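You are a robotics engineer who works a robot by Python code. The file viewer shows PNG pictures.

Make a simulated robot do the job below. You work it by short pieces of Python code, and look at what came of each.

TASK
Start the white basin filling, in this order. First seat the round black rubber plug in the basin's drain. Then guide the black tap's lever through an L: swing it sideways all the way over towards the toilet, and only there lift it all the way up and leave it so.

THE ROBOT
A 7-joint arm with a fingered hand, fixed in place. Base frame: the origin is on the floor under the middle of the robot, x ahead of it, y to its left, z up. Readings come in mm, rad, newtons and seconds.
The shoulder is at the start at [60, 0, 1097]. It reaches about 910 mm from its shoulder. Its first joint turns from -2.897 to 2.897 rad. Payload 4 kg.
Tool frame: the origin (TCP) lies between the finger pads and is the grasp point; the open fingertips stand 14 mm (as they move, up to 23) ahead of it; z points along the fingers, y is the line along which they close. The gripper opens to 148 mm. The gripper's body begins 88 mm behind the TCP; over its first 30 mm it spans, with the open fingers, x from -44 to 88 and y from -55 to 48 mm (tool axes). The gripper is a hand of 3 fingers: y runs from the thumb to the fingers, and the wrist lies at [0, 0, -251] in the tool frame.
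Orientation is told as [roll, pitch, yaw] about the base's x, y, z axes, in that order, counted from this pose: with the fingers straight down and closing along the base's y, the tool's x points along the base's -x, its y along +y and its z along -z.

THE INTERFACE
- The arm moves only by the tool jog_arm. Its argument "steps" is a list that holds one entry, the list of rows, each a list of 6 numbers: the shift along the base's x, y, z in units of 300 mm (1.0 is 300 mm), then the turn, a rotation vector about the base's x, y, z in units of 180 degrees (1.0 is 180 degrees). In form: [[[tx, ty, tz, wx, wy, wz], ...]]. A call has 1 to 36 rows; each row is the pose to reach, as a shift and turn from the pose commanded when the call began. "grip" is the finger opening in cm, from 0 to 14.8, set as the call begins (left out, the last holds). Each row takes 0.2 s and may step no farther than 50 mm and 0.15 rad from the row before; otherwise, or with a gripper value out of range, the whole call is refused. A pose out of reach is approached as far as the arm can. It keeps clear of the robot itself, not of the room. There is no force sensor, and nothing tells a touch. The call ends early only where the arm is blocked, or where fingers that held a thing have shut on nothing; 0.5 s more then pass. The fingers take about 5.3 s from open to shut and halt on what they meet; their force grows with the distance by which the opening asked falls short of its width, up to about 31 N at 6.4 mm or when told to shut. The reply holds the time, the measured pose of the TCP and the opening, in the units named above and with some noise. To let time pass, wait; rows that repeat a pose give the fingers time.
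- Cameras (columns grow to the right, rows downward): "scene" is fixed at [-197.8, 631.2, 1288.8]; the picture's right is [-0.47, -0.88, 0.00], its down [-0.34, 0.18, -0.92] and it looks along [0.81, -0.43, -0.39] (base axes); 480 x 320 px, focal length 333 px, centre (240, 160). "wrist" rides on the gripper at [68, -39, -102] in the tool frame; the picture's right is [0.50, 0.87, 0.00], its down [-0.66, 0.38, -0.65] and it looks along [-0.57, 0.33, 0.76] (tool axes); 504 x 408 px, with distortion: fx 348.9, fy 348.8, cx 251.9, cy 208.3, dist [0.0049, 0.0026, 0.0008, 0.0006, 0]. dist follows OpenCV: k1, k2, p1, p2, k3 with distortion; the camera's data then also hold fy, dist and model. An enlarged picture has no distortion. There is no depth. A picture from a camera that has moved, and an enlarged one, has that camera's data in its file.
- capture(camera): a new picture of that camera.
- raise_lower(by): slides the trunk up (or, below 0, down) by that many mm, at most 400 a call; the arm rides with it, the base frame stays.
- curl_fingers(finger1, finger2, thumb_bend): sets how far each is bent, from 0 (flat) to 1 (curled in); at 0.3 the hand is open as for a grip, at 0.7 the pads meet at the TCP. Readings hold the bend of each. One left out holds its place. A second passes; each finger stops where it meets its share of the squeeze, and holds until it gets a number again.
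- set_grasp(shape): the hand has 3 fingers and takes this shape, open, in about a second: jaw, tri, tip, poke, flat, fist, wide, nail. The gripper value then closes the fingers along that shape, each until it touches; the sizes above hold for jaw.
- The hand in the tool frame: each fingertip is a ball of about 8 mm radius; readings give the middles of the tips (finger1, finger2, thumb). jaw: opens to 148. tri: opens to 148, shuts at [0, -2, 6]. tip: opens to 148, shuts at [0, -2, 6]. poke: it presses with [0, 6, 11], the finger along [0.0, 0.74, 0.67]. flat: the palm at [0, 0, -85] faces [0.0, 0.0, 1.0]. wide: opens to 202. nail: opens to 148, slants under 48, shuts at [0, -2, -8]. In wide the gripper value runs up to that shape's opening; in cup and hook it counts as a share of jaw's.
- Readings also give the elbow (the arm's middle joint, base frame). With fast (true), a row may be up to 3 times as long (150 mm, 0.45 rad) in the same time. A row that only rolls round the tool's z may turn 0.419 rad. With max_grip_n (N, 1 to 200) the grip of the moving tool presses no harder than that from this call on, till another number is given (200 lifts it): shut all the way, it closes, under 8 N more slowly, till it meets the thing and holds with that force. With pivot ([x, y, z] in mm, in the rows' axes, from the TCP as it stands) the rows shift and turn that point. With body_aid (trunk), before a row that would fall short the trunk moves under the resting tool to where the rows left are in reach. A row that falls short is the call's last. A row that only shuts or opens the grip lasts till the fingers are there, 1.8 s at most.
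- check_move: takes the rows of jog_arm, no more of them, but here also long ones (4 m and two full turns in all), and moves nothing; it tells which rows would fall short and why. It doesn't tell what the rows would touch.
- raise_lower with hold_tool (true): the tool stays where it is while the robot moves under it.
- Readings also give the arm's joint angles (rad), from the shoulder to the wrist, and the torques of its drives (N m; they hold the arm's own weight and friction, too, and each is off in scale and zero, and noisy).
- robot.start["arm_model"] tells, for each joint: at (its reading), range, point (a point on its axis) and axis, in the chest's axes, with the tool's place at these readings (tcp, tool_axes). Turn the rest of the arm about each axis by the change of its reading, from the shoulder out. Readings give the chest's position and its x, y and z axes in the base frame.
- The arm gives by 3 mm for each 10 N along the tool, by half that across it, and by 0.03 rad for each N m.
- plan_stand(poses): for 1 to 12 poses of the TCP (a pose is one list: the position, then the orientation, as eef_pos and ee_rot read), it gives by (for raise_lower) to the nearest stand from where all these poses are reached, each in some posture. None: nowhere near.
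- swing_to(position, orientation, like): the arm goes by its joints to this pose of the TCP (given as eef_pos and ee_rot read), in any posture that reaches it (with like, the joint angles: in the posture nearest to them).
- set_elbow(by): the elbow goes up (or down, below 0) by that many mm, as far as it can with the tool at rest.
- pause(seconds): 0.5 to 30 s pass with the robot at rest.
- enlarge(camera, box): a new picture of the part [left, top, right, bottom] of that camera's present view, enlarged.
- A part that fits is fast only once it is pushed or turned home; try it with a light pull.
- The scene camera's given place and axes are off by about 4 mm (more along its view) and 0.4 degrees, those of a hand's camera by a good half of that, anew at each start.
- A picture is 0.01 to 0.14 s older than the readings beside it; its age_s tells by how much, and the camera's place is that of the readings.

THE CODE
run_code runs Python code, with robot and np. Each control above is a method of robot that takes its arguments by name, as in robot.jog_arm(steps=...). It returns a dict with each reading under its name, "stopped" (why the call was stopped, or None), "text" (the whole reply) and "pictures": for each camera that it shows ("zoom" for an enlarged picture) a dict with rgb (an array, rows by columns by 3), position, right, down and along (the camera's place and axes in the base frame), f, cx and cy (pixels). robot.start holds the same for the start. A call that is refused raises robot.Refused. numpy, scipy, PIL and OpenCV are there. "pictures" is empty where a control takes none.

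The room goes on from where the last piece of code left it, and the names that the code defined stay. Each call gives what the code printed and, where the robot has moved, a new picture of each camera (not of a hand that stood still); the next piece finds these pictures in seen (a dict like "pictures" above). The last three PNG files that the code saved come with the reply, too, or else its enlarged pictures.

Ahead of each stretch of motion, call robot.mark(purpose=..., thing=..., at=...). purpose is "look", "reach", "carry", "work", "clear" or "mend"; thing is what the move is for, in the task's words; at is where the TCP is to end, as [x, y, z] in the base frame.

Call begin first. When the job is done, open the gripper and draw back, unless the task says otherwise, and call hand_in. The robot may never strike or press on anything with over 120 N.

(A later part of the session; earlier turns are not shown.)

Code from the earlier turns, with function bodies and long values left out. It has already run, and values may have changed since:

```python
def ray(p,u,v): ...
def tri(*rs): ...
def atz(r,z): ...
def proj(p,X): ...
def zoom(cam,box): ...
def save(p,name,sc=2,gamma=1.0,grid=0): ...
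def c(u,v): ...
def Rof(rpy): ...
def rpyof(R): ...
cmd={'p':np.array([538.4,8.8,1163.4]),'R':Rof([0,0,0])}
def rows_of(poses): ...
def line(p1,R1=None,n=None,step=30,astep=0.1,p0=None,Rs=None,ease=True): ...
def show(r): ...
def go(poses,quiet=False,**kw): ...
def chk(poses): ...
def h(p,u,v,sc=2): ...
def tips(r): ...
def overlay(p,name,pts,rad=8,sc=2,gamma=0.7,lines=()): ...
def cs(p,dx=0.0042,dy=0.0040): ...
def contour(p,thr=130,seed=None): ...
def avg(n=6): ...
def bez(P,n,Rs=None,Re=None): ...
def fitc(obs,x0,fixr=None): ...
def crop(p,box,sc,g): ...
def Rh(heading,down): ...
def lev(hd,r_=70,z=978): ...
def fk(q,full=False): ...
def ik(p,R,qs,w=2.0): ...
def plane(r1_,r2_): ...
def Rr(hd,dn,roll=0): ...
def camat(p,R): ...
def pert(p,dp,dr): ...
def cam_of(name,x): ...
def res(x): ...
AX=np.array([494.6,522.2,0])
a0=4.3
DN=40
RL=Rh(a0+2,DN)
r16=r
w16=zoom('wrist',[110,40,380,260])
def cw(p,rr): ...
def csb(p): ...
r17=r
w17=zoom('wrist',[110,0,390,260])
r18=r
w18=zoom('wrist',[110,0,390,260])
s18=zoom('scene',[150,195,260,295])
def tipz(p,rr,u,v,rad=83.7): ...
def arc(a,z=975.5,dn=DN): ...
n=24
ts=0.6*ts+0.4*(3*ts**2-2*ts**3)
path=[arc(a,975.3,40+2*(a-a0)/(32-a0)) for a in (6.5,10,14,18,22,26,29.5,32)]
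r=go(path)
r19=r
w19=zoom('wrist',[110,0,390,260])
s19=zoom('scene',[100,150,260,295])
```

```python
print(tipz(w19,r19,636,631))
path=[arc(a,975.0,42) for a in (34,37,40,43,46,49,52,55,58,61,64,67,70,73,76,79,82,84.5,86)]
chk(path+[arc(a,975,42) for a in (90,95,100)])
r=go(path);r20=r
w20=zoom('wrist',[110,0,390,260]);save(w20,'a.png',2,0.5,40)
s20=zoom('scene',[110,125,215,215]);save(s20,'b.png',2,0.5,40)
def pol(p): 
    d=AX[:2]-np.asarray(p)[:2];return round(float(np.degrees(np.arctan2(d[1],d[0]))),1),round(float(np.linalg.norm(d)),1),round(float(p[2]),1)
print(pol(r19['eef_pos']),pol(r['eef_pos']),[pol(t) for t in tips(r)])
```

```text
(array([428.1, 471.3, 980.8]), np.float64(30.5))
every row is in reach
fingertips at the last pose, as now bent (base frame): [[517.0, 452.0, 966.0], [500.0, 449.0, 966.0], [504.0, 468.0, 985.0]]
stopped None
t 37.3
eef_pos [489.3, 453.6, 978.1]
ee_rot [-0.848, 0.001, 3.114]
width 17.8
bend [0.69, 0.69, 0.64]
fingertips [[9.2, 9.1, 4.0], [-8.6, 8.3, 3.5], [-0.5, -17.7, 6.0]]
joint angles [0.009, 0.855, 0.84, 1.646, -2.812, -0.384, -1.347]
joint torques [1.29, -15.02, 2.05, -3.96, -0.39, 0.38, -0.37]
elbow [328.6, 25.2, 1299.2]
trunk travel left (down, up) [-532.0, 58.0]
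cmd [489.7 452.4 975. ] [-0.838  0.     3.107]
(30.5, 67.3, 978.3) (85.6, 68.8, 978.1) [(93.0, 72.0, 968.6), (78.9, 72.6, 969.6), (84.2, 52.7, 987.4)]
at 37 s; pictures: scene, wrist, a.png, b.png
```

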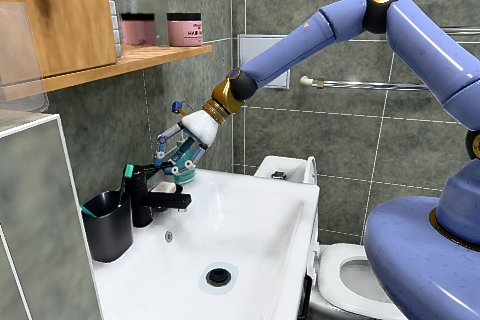

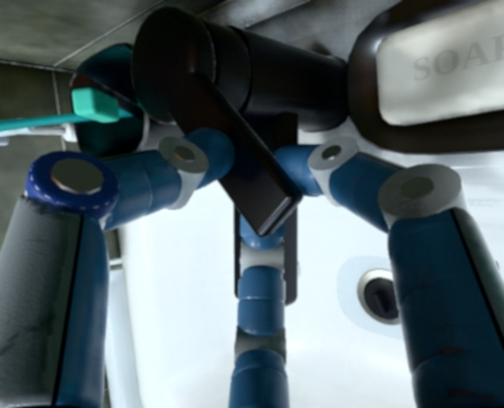

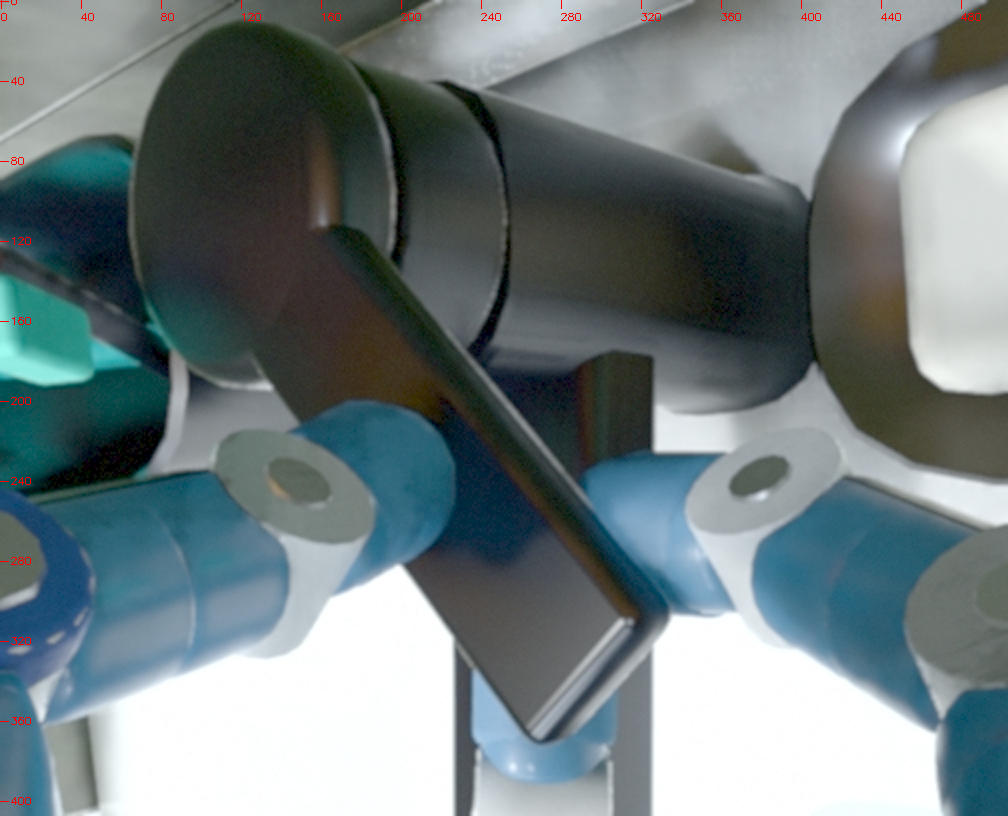

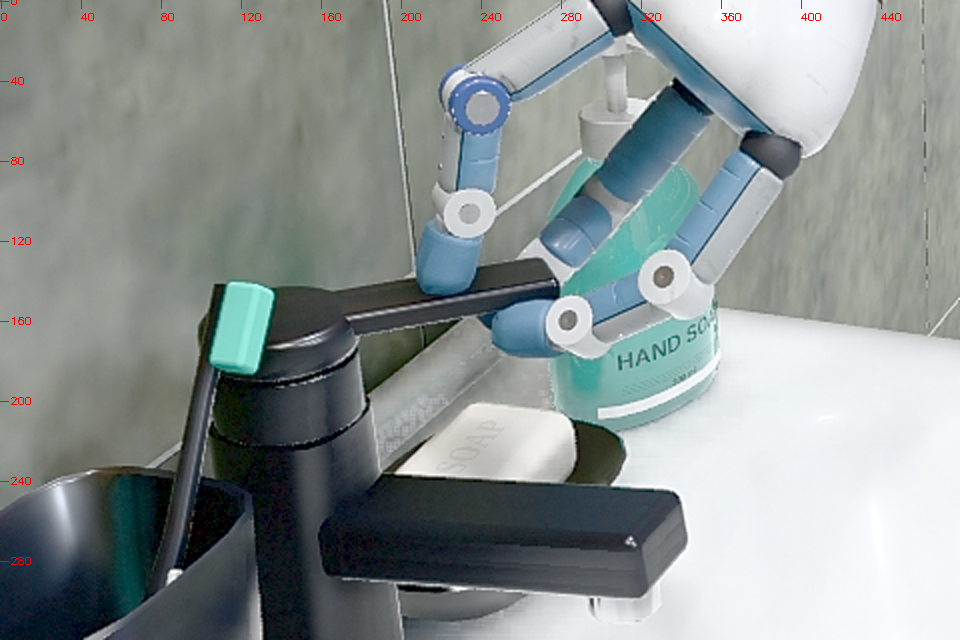

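```python
print(tipz(w20,r20,627,622))
r=go([arc(a,975.3,42) for a in (88.5,91,93)]);r21=r
w21=zoom('wrist',[110,0,390,260]);save(w21,'a.png',2,0.5,40)
s21=zoom('scene',[110,125,215,215]);save(s21,'b.png',2,0.5,40)
print(pol(r['eef_pos']),[pol(t) for t in tips(r)])
```

```text
(array([500.3, 438.7, 982.4]), np.float64(87.0))
stopped None
t 38.4
eef_pos [494.2, 452.6, 978.6]
ee_rot [-0.848, 0.001, -3.047]
width 18.6
bend [0.69, 0.68, 0.64]
fingertips [[8.7, 9.0, 3.9], [-10.2, 7.6, 5.2], [0.3, -19.1, 5.5]]
joint angles [-0.038, 0.883, 0.768, 1.529, -2.749, -0.559, -1.487]
joint torques [3.47, -16.03, -0.01, -6.18, -0.71, 1.65, -0.43]
elbow [334.2, 35.0, 1289.8]
trunk travel left (down, up) [-532.0, 58.0]
cmd [498.3 452.3 975.3] [-0.838  0.    -3.054]
(89.7, 69.6, 978.6) [(96.8, 72.3, 969.3), (81.7, 72.4, 969.5), (88.2, 52.9, 989.3)]
at 38 s; pictures: scene, wrist, a.png, b.png
```

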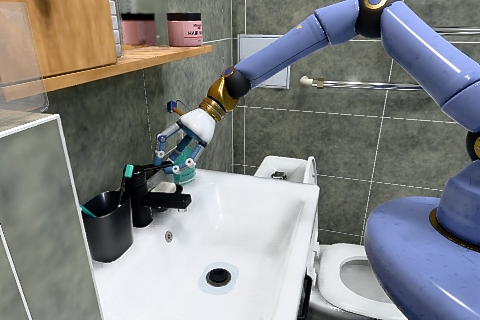

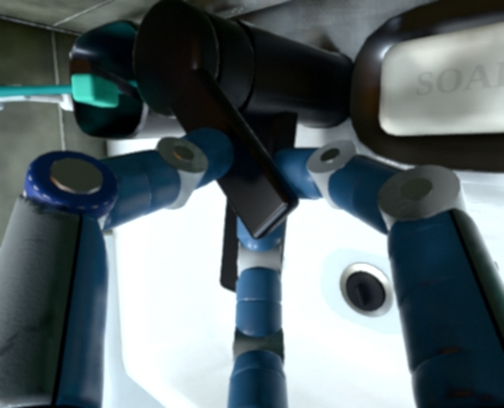

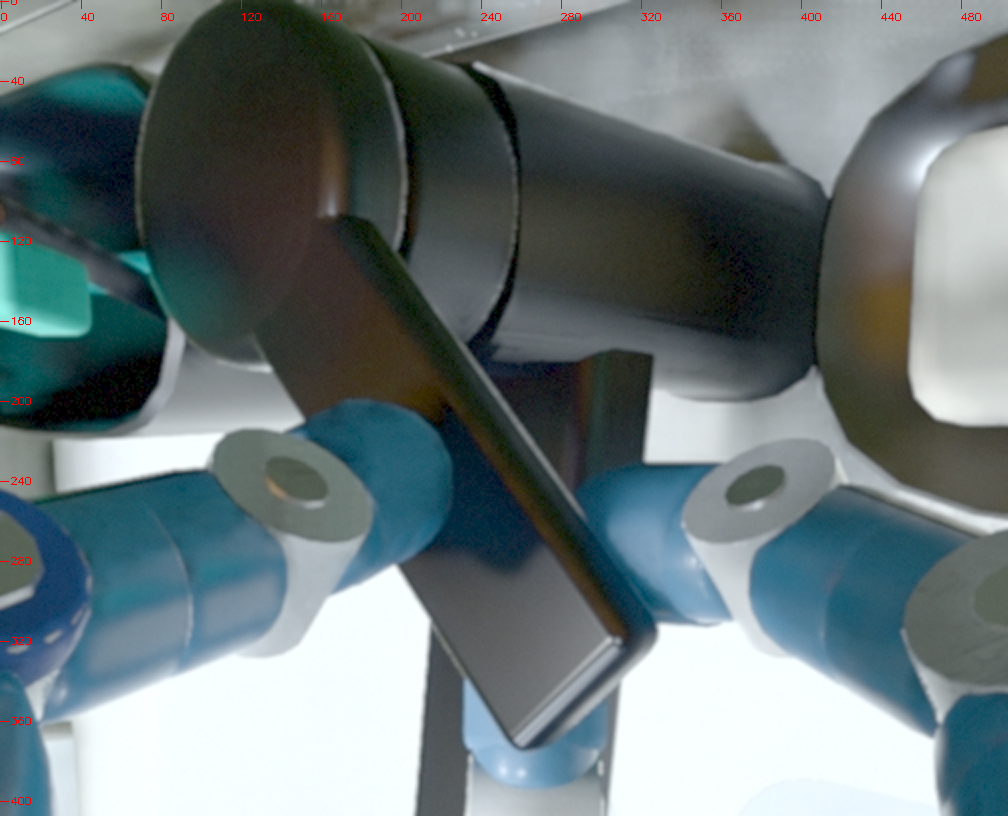

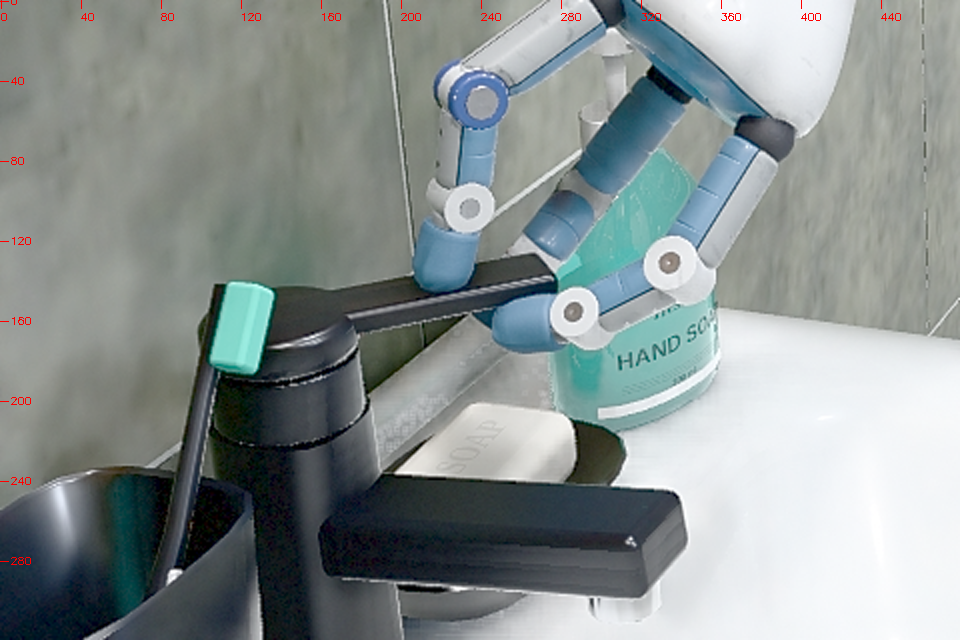

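```python
print(tipz(w21,r21,614,640))
def liftpose(th,a=91.3,dr=0,dz=0):
    t=np.radians(th);rad=72.3*np.cos(t)+2.6*np.sin(t)-2.6+dr;z=972+72.3*np.sin(t)-2.6*np.cos(t)+9+dz
    return (lev(a,rad,z),Rh(93,42+th*0.1))
chk([liftpose(t) for t in range(0,41,4)])
robot.mark(purpose='work',thing="black tap's lever",at=liftpose(25)[0].round(1).tolist())
r=go([liftpose(t) for t in (0,3,7,11,15,19,22)]);r22=r
w22=zoom('wrist',[110,0,390,260]);save(w22,'a.png',2,0.5,40)
s22=zoom('scene',[110,125,215,215]);save(s22,'b.png',2,0.5,40)
print(pol(cmd['p']),pol(r['eef_pos']),[pol(t) for t in tips(r)])
```

```text
(array([506.2, 439.3, 984.7]), np.float64(91.0))
every row is in reach
fingertips at the last pose, as now bent (base frame): [[504.0, 465.0, 1017.0], [486.0, 465.0, 1017.0], [495.0, 486.0, 1035.0]]
stopped None
t 40.2
eef_pos [495.5, 459.0, 1004.8]
ee_rot [-0.797, -0.004, -3.084]
width 15.4
bend [0.7, 0.69, 0.66]
fingertips [[8.6, 8.2, 4.0], [-8.5, 7.8, 3.5], [-0.1, -15.6, 5.7]]
joint angles [-0.213, 0.74, 0.52, 1.503, -2.543, -0.646, -1.511]
joint torques [1.83, -20.41, 1.78, -7.46, 0.39, 0.65, -0.43]
elbow [302.2, 70.0, 1325.4]
trunk travel left (down, up) [-532.0, 58.0]
cmd [ 496.1  456.8 1005.7] [-0.799  0.    -3.089]
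(91.3, 65.4, 1005.7) (90.8, 63.2, 1004.8) [(98.3, 66.3, 996.1), (83.6, 67.0, 996.8), (90.0, 48.2, 1012.0)]
at 40 s; pictures: scene, wrist, a.png, b.png
```

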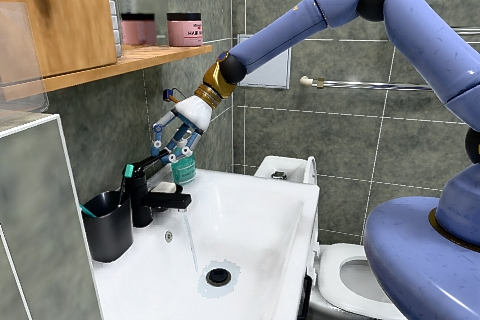

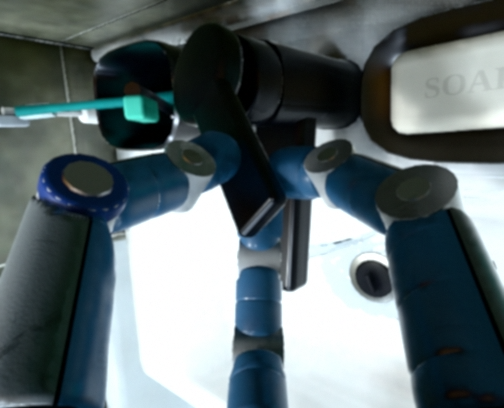

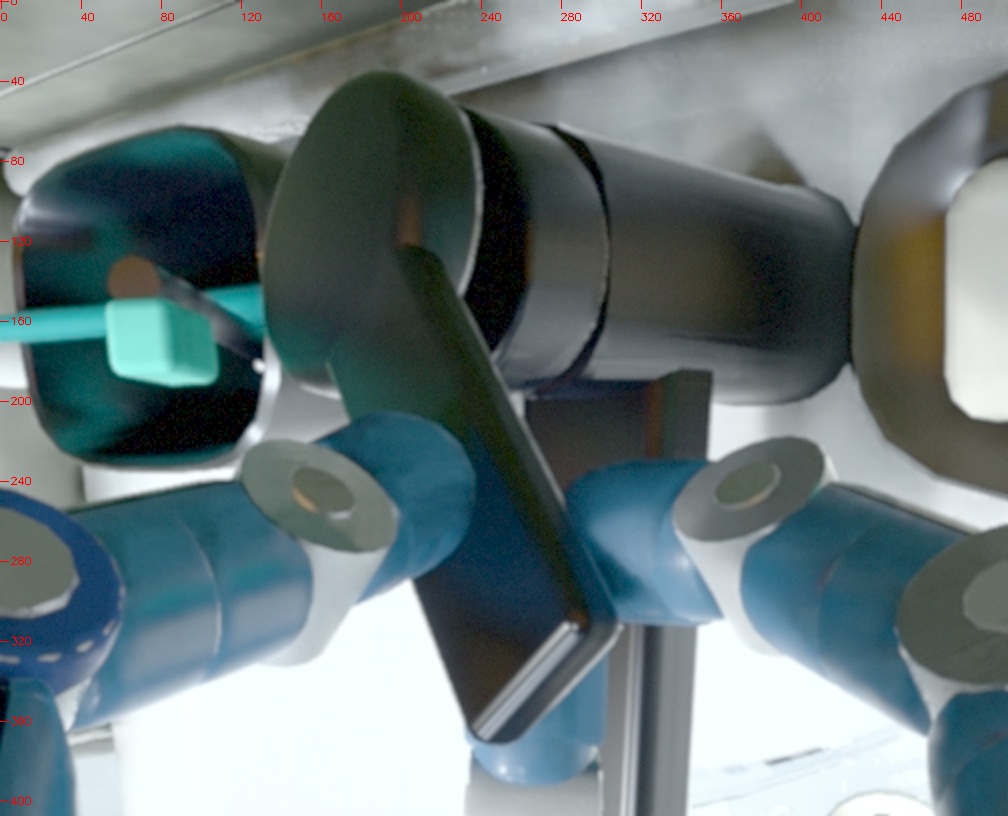

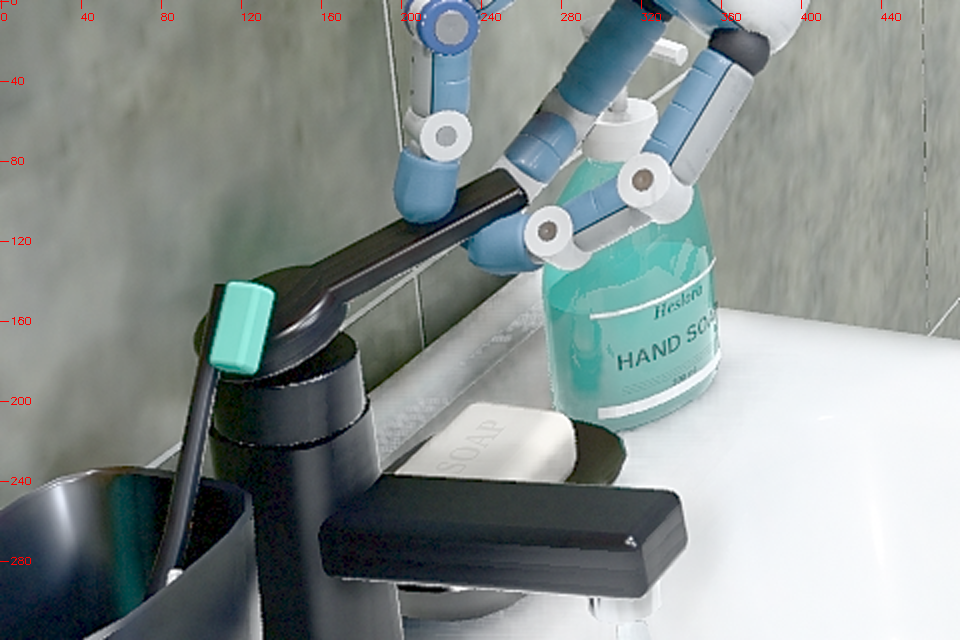

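```python
def tipL(sp,su,wp,rr,wu):
    X,e=tri(h(csb(sp),*su),h(cw(wp,rr),*wu));return X,e,pol(X)
print(tipL(s20,(557,281),w20,r20,(533,735)),tipL(s21,(554,276),w21,r21,(518,741)),tipL(s22,(521,187),w22,r22,(482,735)))
r=go([liftpose(t,a=92,dr=-2.3) for t in (24.5,27,28.5)]);r23=r
w23=zoom('wrist',[110,0,390,260]);save(w23,'a.png',2,0.5,40)
s23=zoom('scene',[110,125,215,215]);save(s23,'b.png',2,0.5,40)
print(pol(cmd['p']),pol(r['eef_pos']),[pol(t) for t in tips(r)])
```

```text
(array([481.3, 439.1, 982.4]), [0.1, 0.1], (80.9, 84.2, 982.4)) (array([485.9, 439. , 982.3]), [0.4, 0.4], (84.0, 83.7, 982.3)) (array([ 485.6,  447.1, 1014.2]), [0.4, 0.4], (83.2, 75.6, 1014.2))
stopped None
t 41.4
eef_pos [496.8, 463.0, 1012.9]
ee_rot [-0.79, 0.0, -3.09]
width 12.8
bend [0.7, 0.69, 0.66]
fingertips [[6.3, 8.0, 3.2], [-8.0, 7.2, 3.3], [0.4, -14.5, 6.5]]
joint angles [-0.271, 0.717, 0.45, 1.48, -2.501, -0.675, -1.508]
joint torques [0.92, -20.5, 2.01, -7.62, 0.57, 0.85, -0.46]
elbow [292.8, 81.8, 1331.6]
trunk travel left (down, up) [-532.0, 58.0]
cmd [ 496.7  462.4 1013.2] [-0.788  0.    -3.089]
(92.0, 59.9, 1013.2) (92.1, 59.2, 1012.9) [(97.9, 62.8, 1005.0), (84.8, 62.6, 1005.5), (92.4, 44.4, 1018.6)]
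at 41 s; pictures: scene, wrist, a.png, b.png
```

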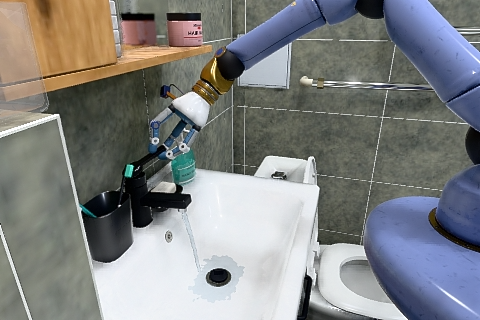

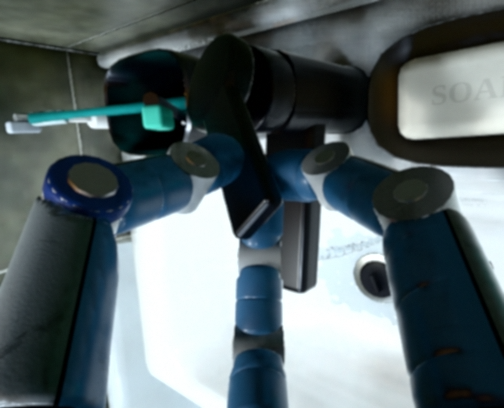

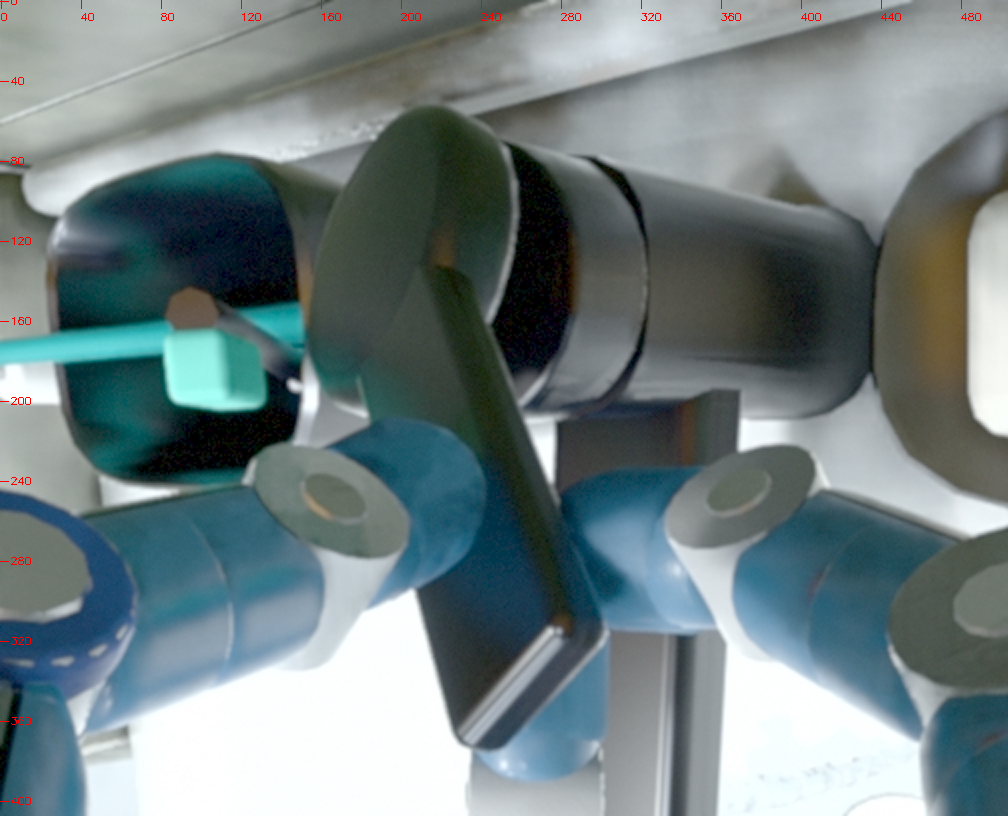

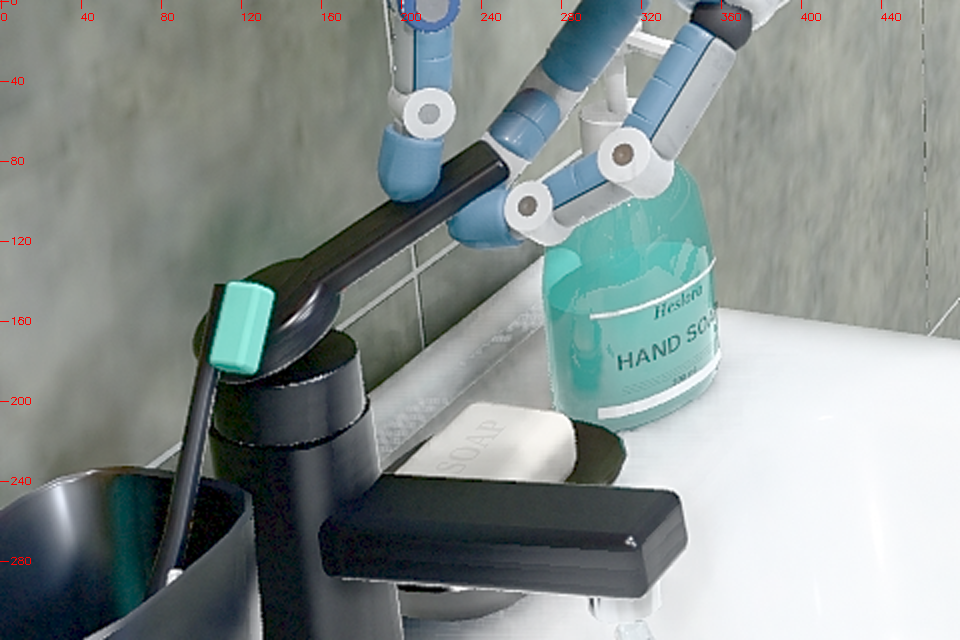

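```python
print(tipL(s23,(503,159),w23,r23,(465,740)))
r=go([liftpose(t,a=a,dr=-2.8) for t,a in ((31,93),(33,94),(34.5,94.5))]);r24=r
w24=zoom('wrist',[110,0,390,260]);save(w24,'a.png',2,0.5,40)
s24=zoom('scene',[110,125,215,215]);save(s24,'b.png',2,0.5,40)
print(pol(cmd['p']),pol(r['eef_pos']),[pol(t) for t in tips(r)])
```

```text
(array([ 485.9,  451.9, 1024.3]), [0.5, 0.5], (82.9, 70.8, 1024.3))
stopped None
t 42.4
eef_pos [496.9, 466.3, 1016.8]
ee_rot [-0.777, -0.003, -3.088]
width 11.0
bend [0.71, 0.69, 0.67]
fingertips [[3.5, 9.1, 3.1], [-7.1, 9.1, 4.2], [0.1, -10.2, 4.2]]
joint angles [-0.298, 0.717, 0.426, 1.45, -2.522, -0.698, -1.471]
joint torques [0.14, -23.98, 4.38, -11.12, 1.61, 1.82, -0.39]
elbow [293.4, 86.5, 1330.9]
trunk travel left (down, up) [-532.0, 58.0]
cmd [ 499.   466.7 1019.8] [-0.778  0.    -3.089]
(94.5, 55.7, 1019.8) (92.4, 55.9, 1016.8) [(95.7, 60.3, 1008.2), (85.6, 60.0, 1007.4), (92.3, 45.7, 1021.0)]
at 44 s; pictures: scene, wrist, a.png, b.png
```

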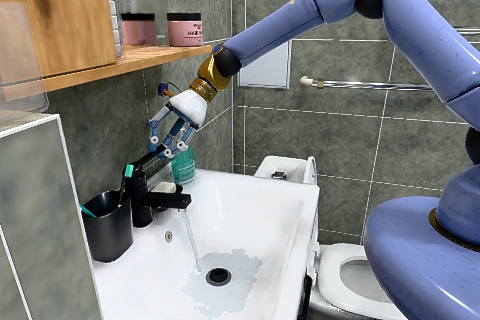

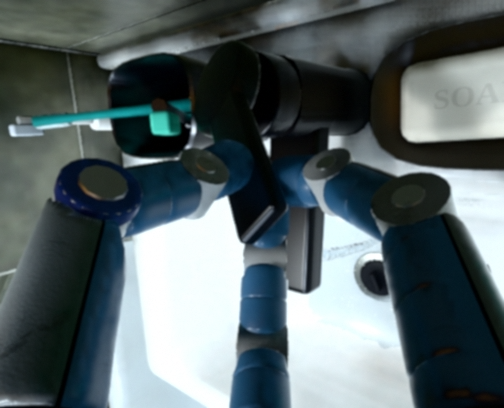

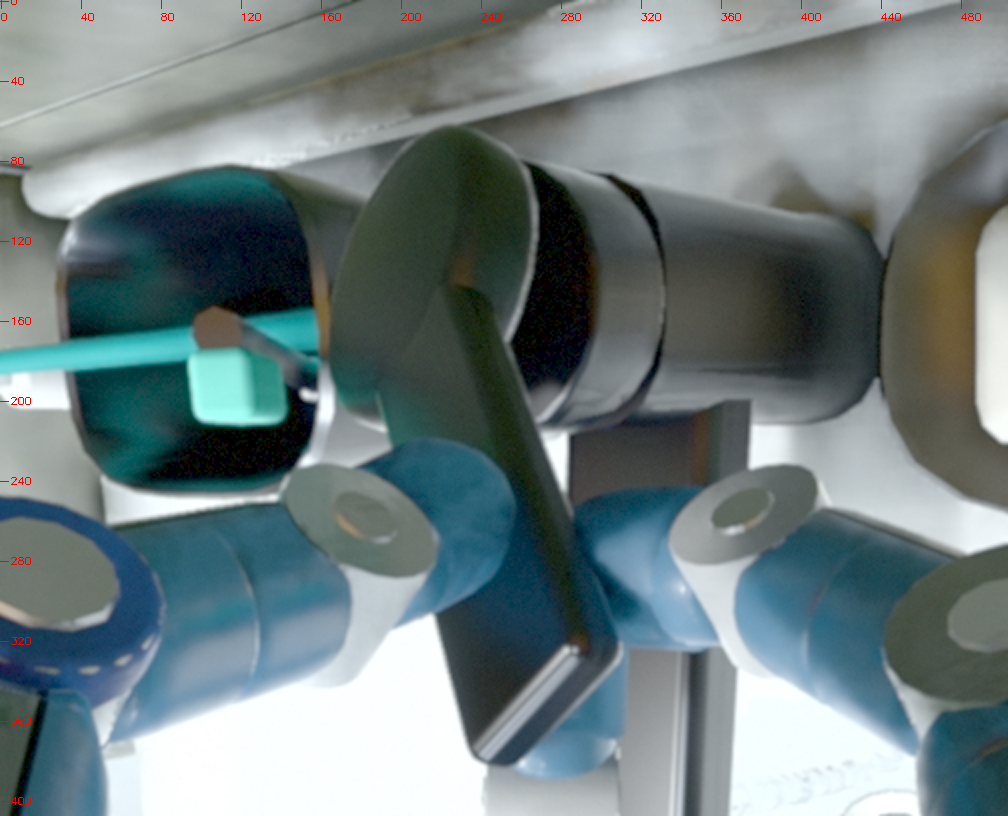

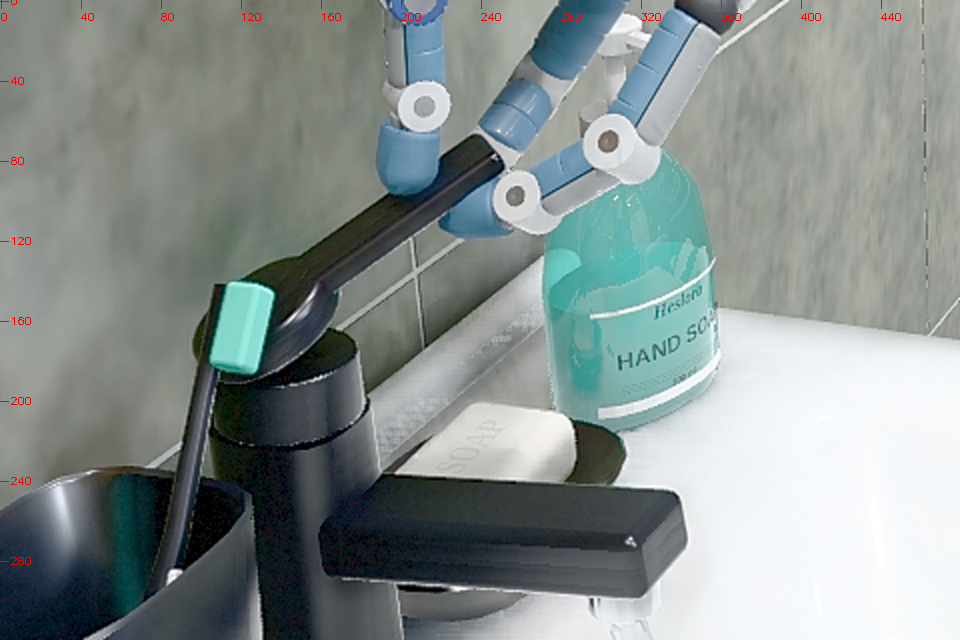

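```python
tl=tipL(s24,(496,156),w24,r24,(481,757));print(tl)
assert abs(tl[0][0]-486)<1.6
robot.mark(purpose='clear',thing="black tap's lever",at=[465,335,1050])
p=cmd['p'].copy();R=cmd['R']
r=go([(p,R)]*3+[(p+[-0.7,0,0],R),(p+[-1.4,0,0],R)],grip=4.2)
s25=zoom('scene',[110,125,215,215]);save(s25,'a.png',2,0.5,40)
if r['width']>28:
    p=cmd['p'].copy()
    r=go(bez([p,p+[0,-30,17],p+[0,-65,32],[465,335,1050]],8));r26=r
    s26=zoom('scene',[110,125,215,215]);save(s26,'b.png',2,0.5,40)
    s26p=zoom('scene',[180,245,255,295]);save(s26p,'c.png',2,0.5,40)
```

```text
(array([ 485.1,  453.8, 1025.9]), [0.2, 0.2], (82.1, 69.1, 1025.9))
stopped None
t 45.4
eef_pos [497.7, 467.7, 1020.8]
ee_rot [-0.779, 0.002, -3.089]
width 42.8
bend [0.59, 0.58, 0.59]
fingertips [[25.2, 15.0, 5.9], [-25.6, 14.9, 5.9], [-0.5, -30.0, 5.1]]
joint angles [-0.3, 0.712, 0.428, 1.45, -2.52, -0.695, -1.47]
joint torques [-0.51, -19.04, 2.34, -6.32, 0.36, 0.17, -0.35]
elbow [291.5, 85.1, 1329.2]
trunk travel left (down, up) [-532.0, 58.0]
cmd [ 497.6  466.7 1019.8] [-0.778  0.    -3.089]
stopped None
t 47.4
eef_pos [465.1, 335.2, 1051.8]
ee_rot [-0.779, 0.004, -3.091]
width 42.8
bend [0.59, 0.58, 0.59]
fingertips [[25.2, 15.0, 5.9], [-25.6, 14.9, 5.9], [-0.5, -30.0, 5.1]]
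joint angles [0.023, 0.429, 0.489, 1.822, -2.361, -0.796, -1.747]
joint torques [-0.83, -14.49, 1.34, -6.25, 0.35, -0.07, -0.34]
elbow [228.4, 12.8, 1389.0]
trunk travel left (down, up) [-532.0, 58.0]
cmd [ 465.  335. 1050.] [-0.778  0.    -3.089]
at 47 s; pictures: scene, wrist, a.png, b.png, c.png
```

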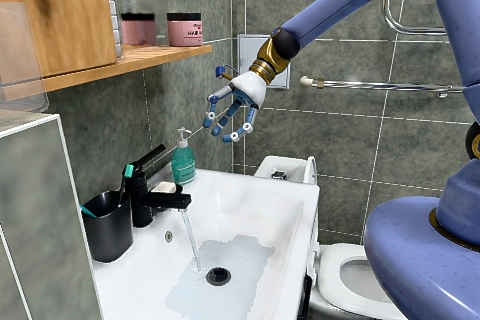

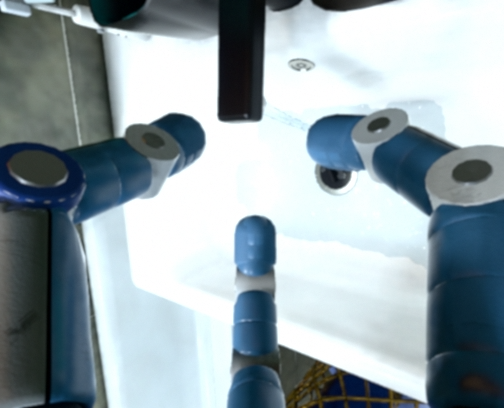

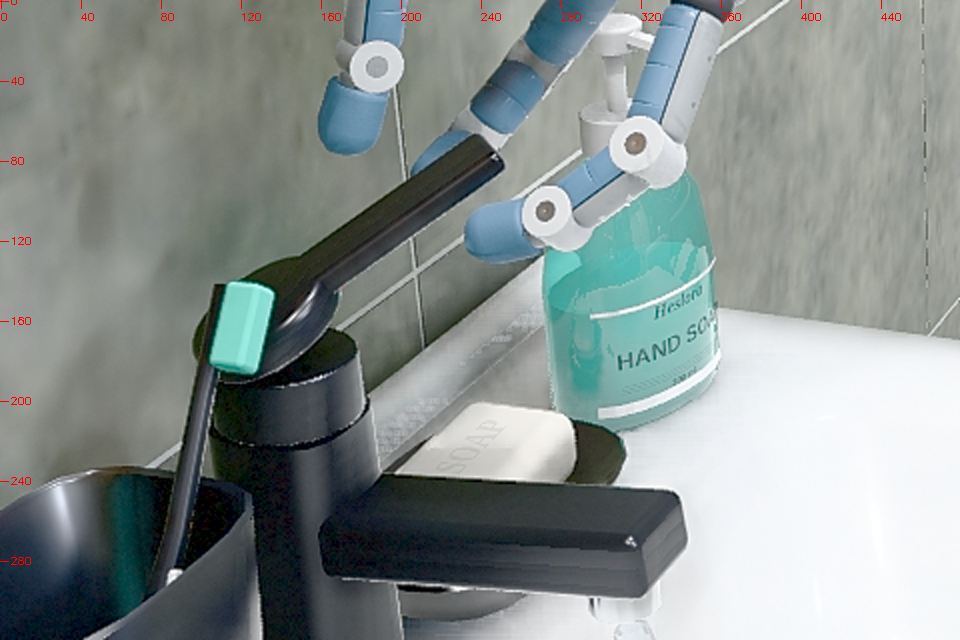

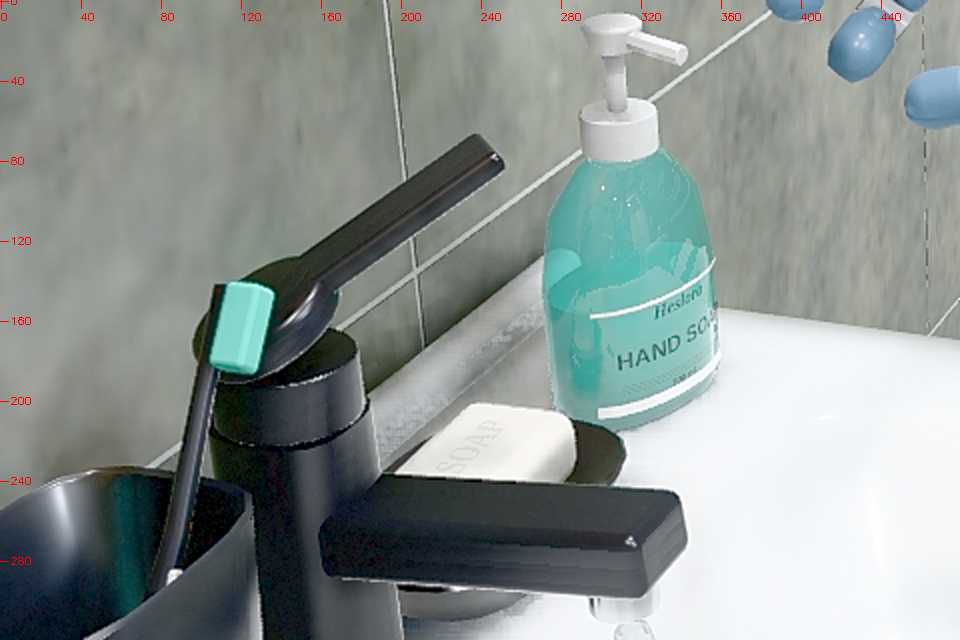

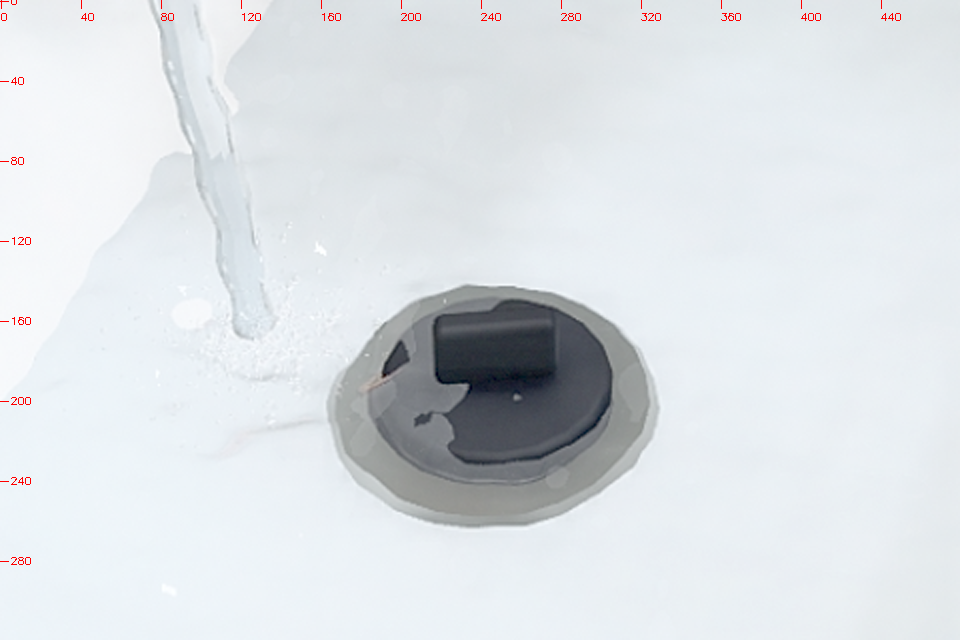

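Request:
hand_in()

```text
Handed in.
```

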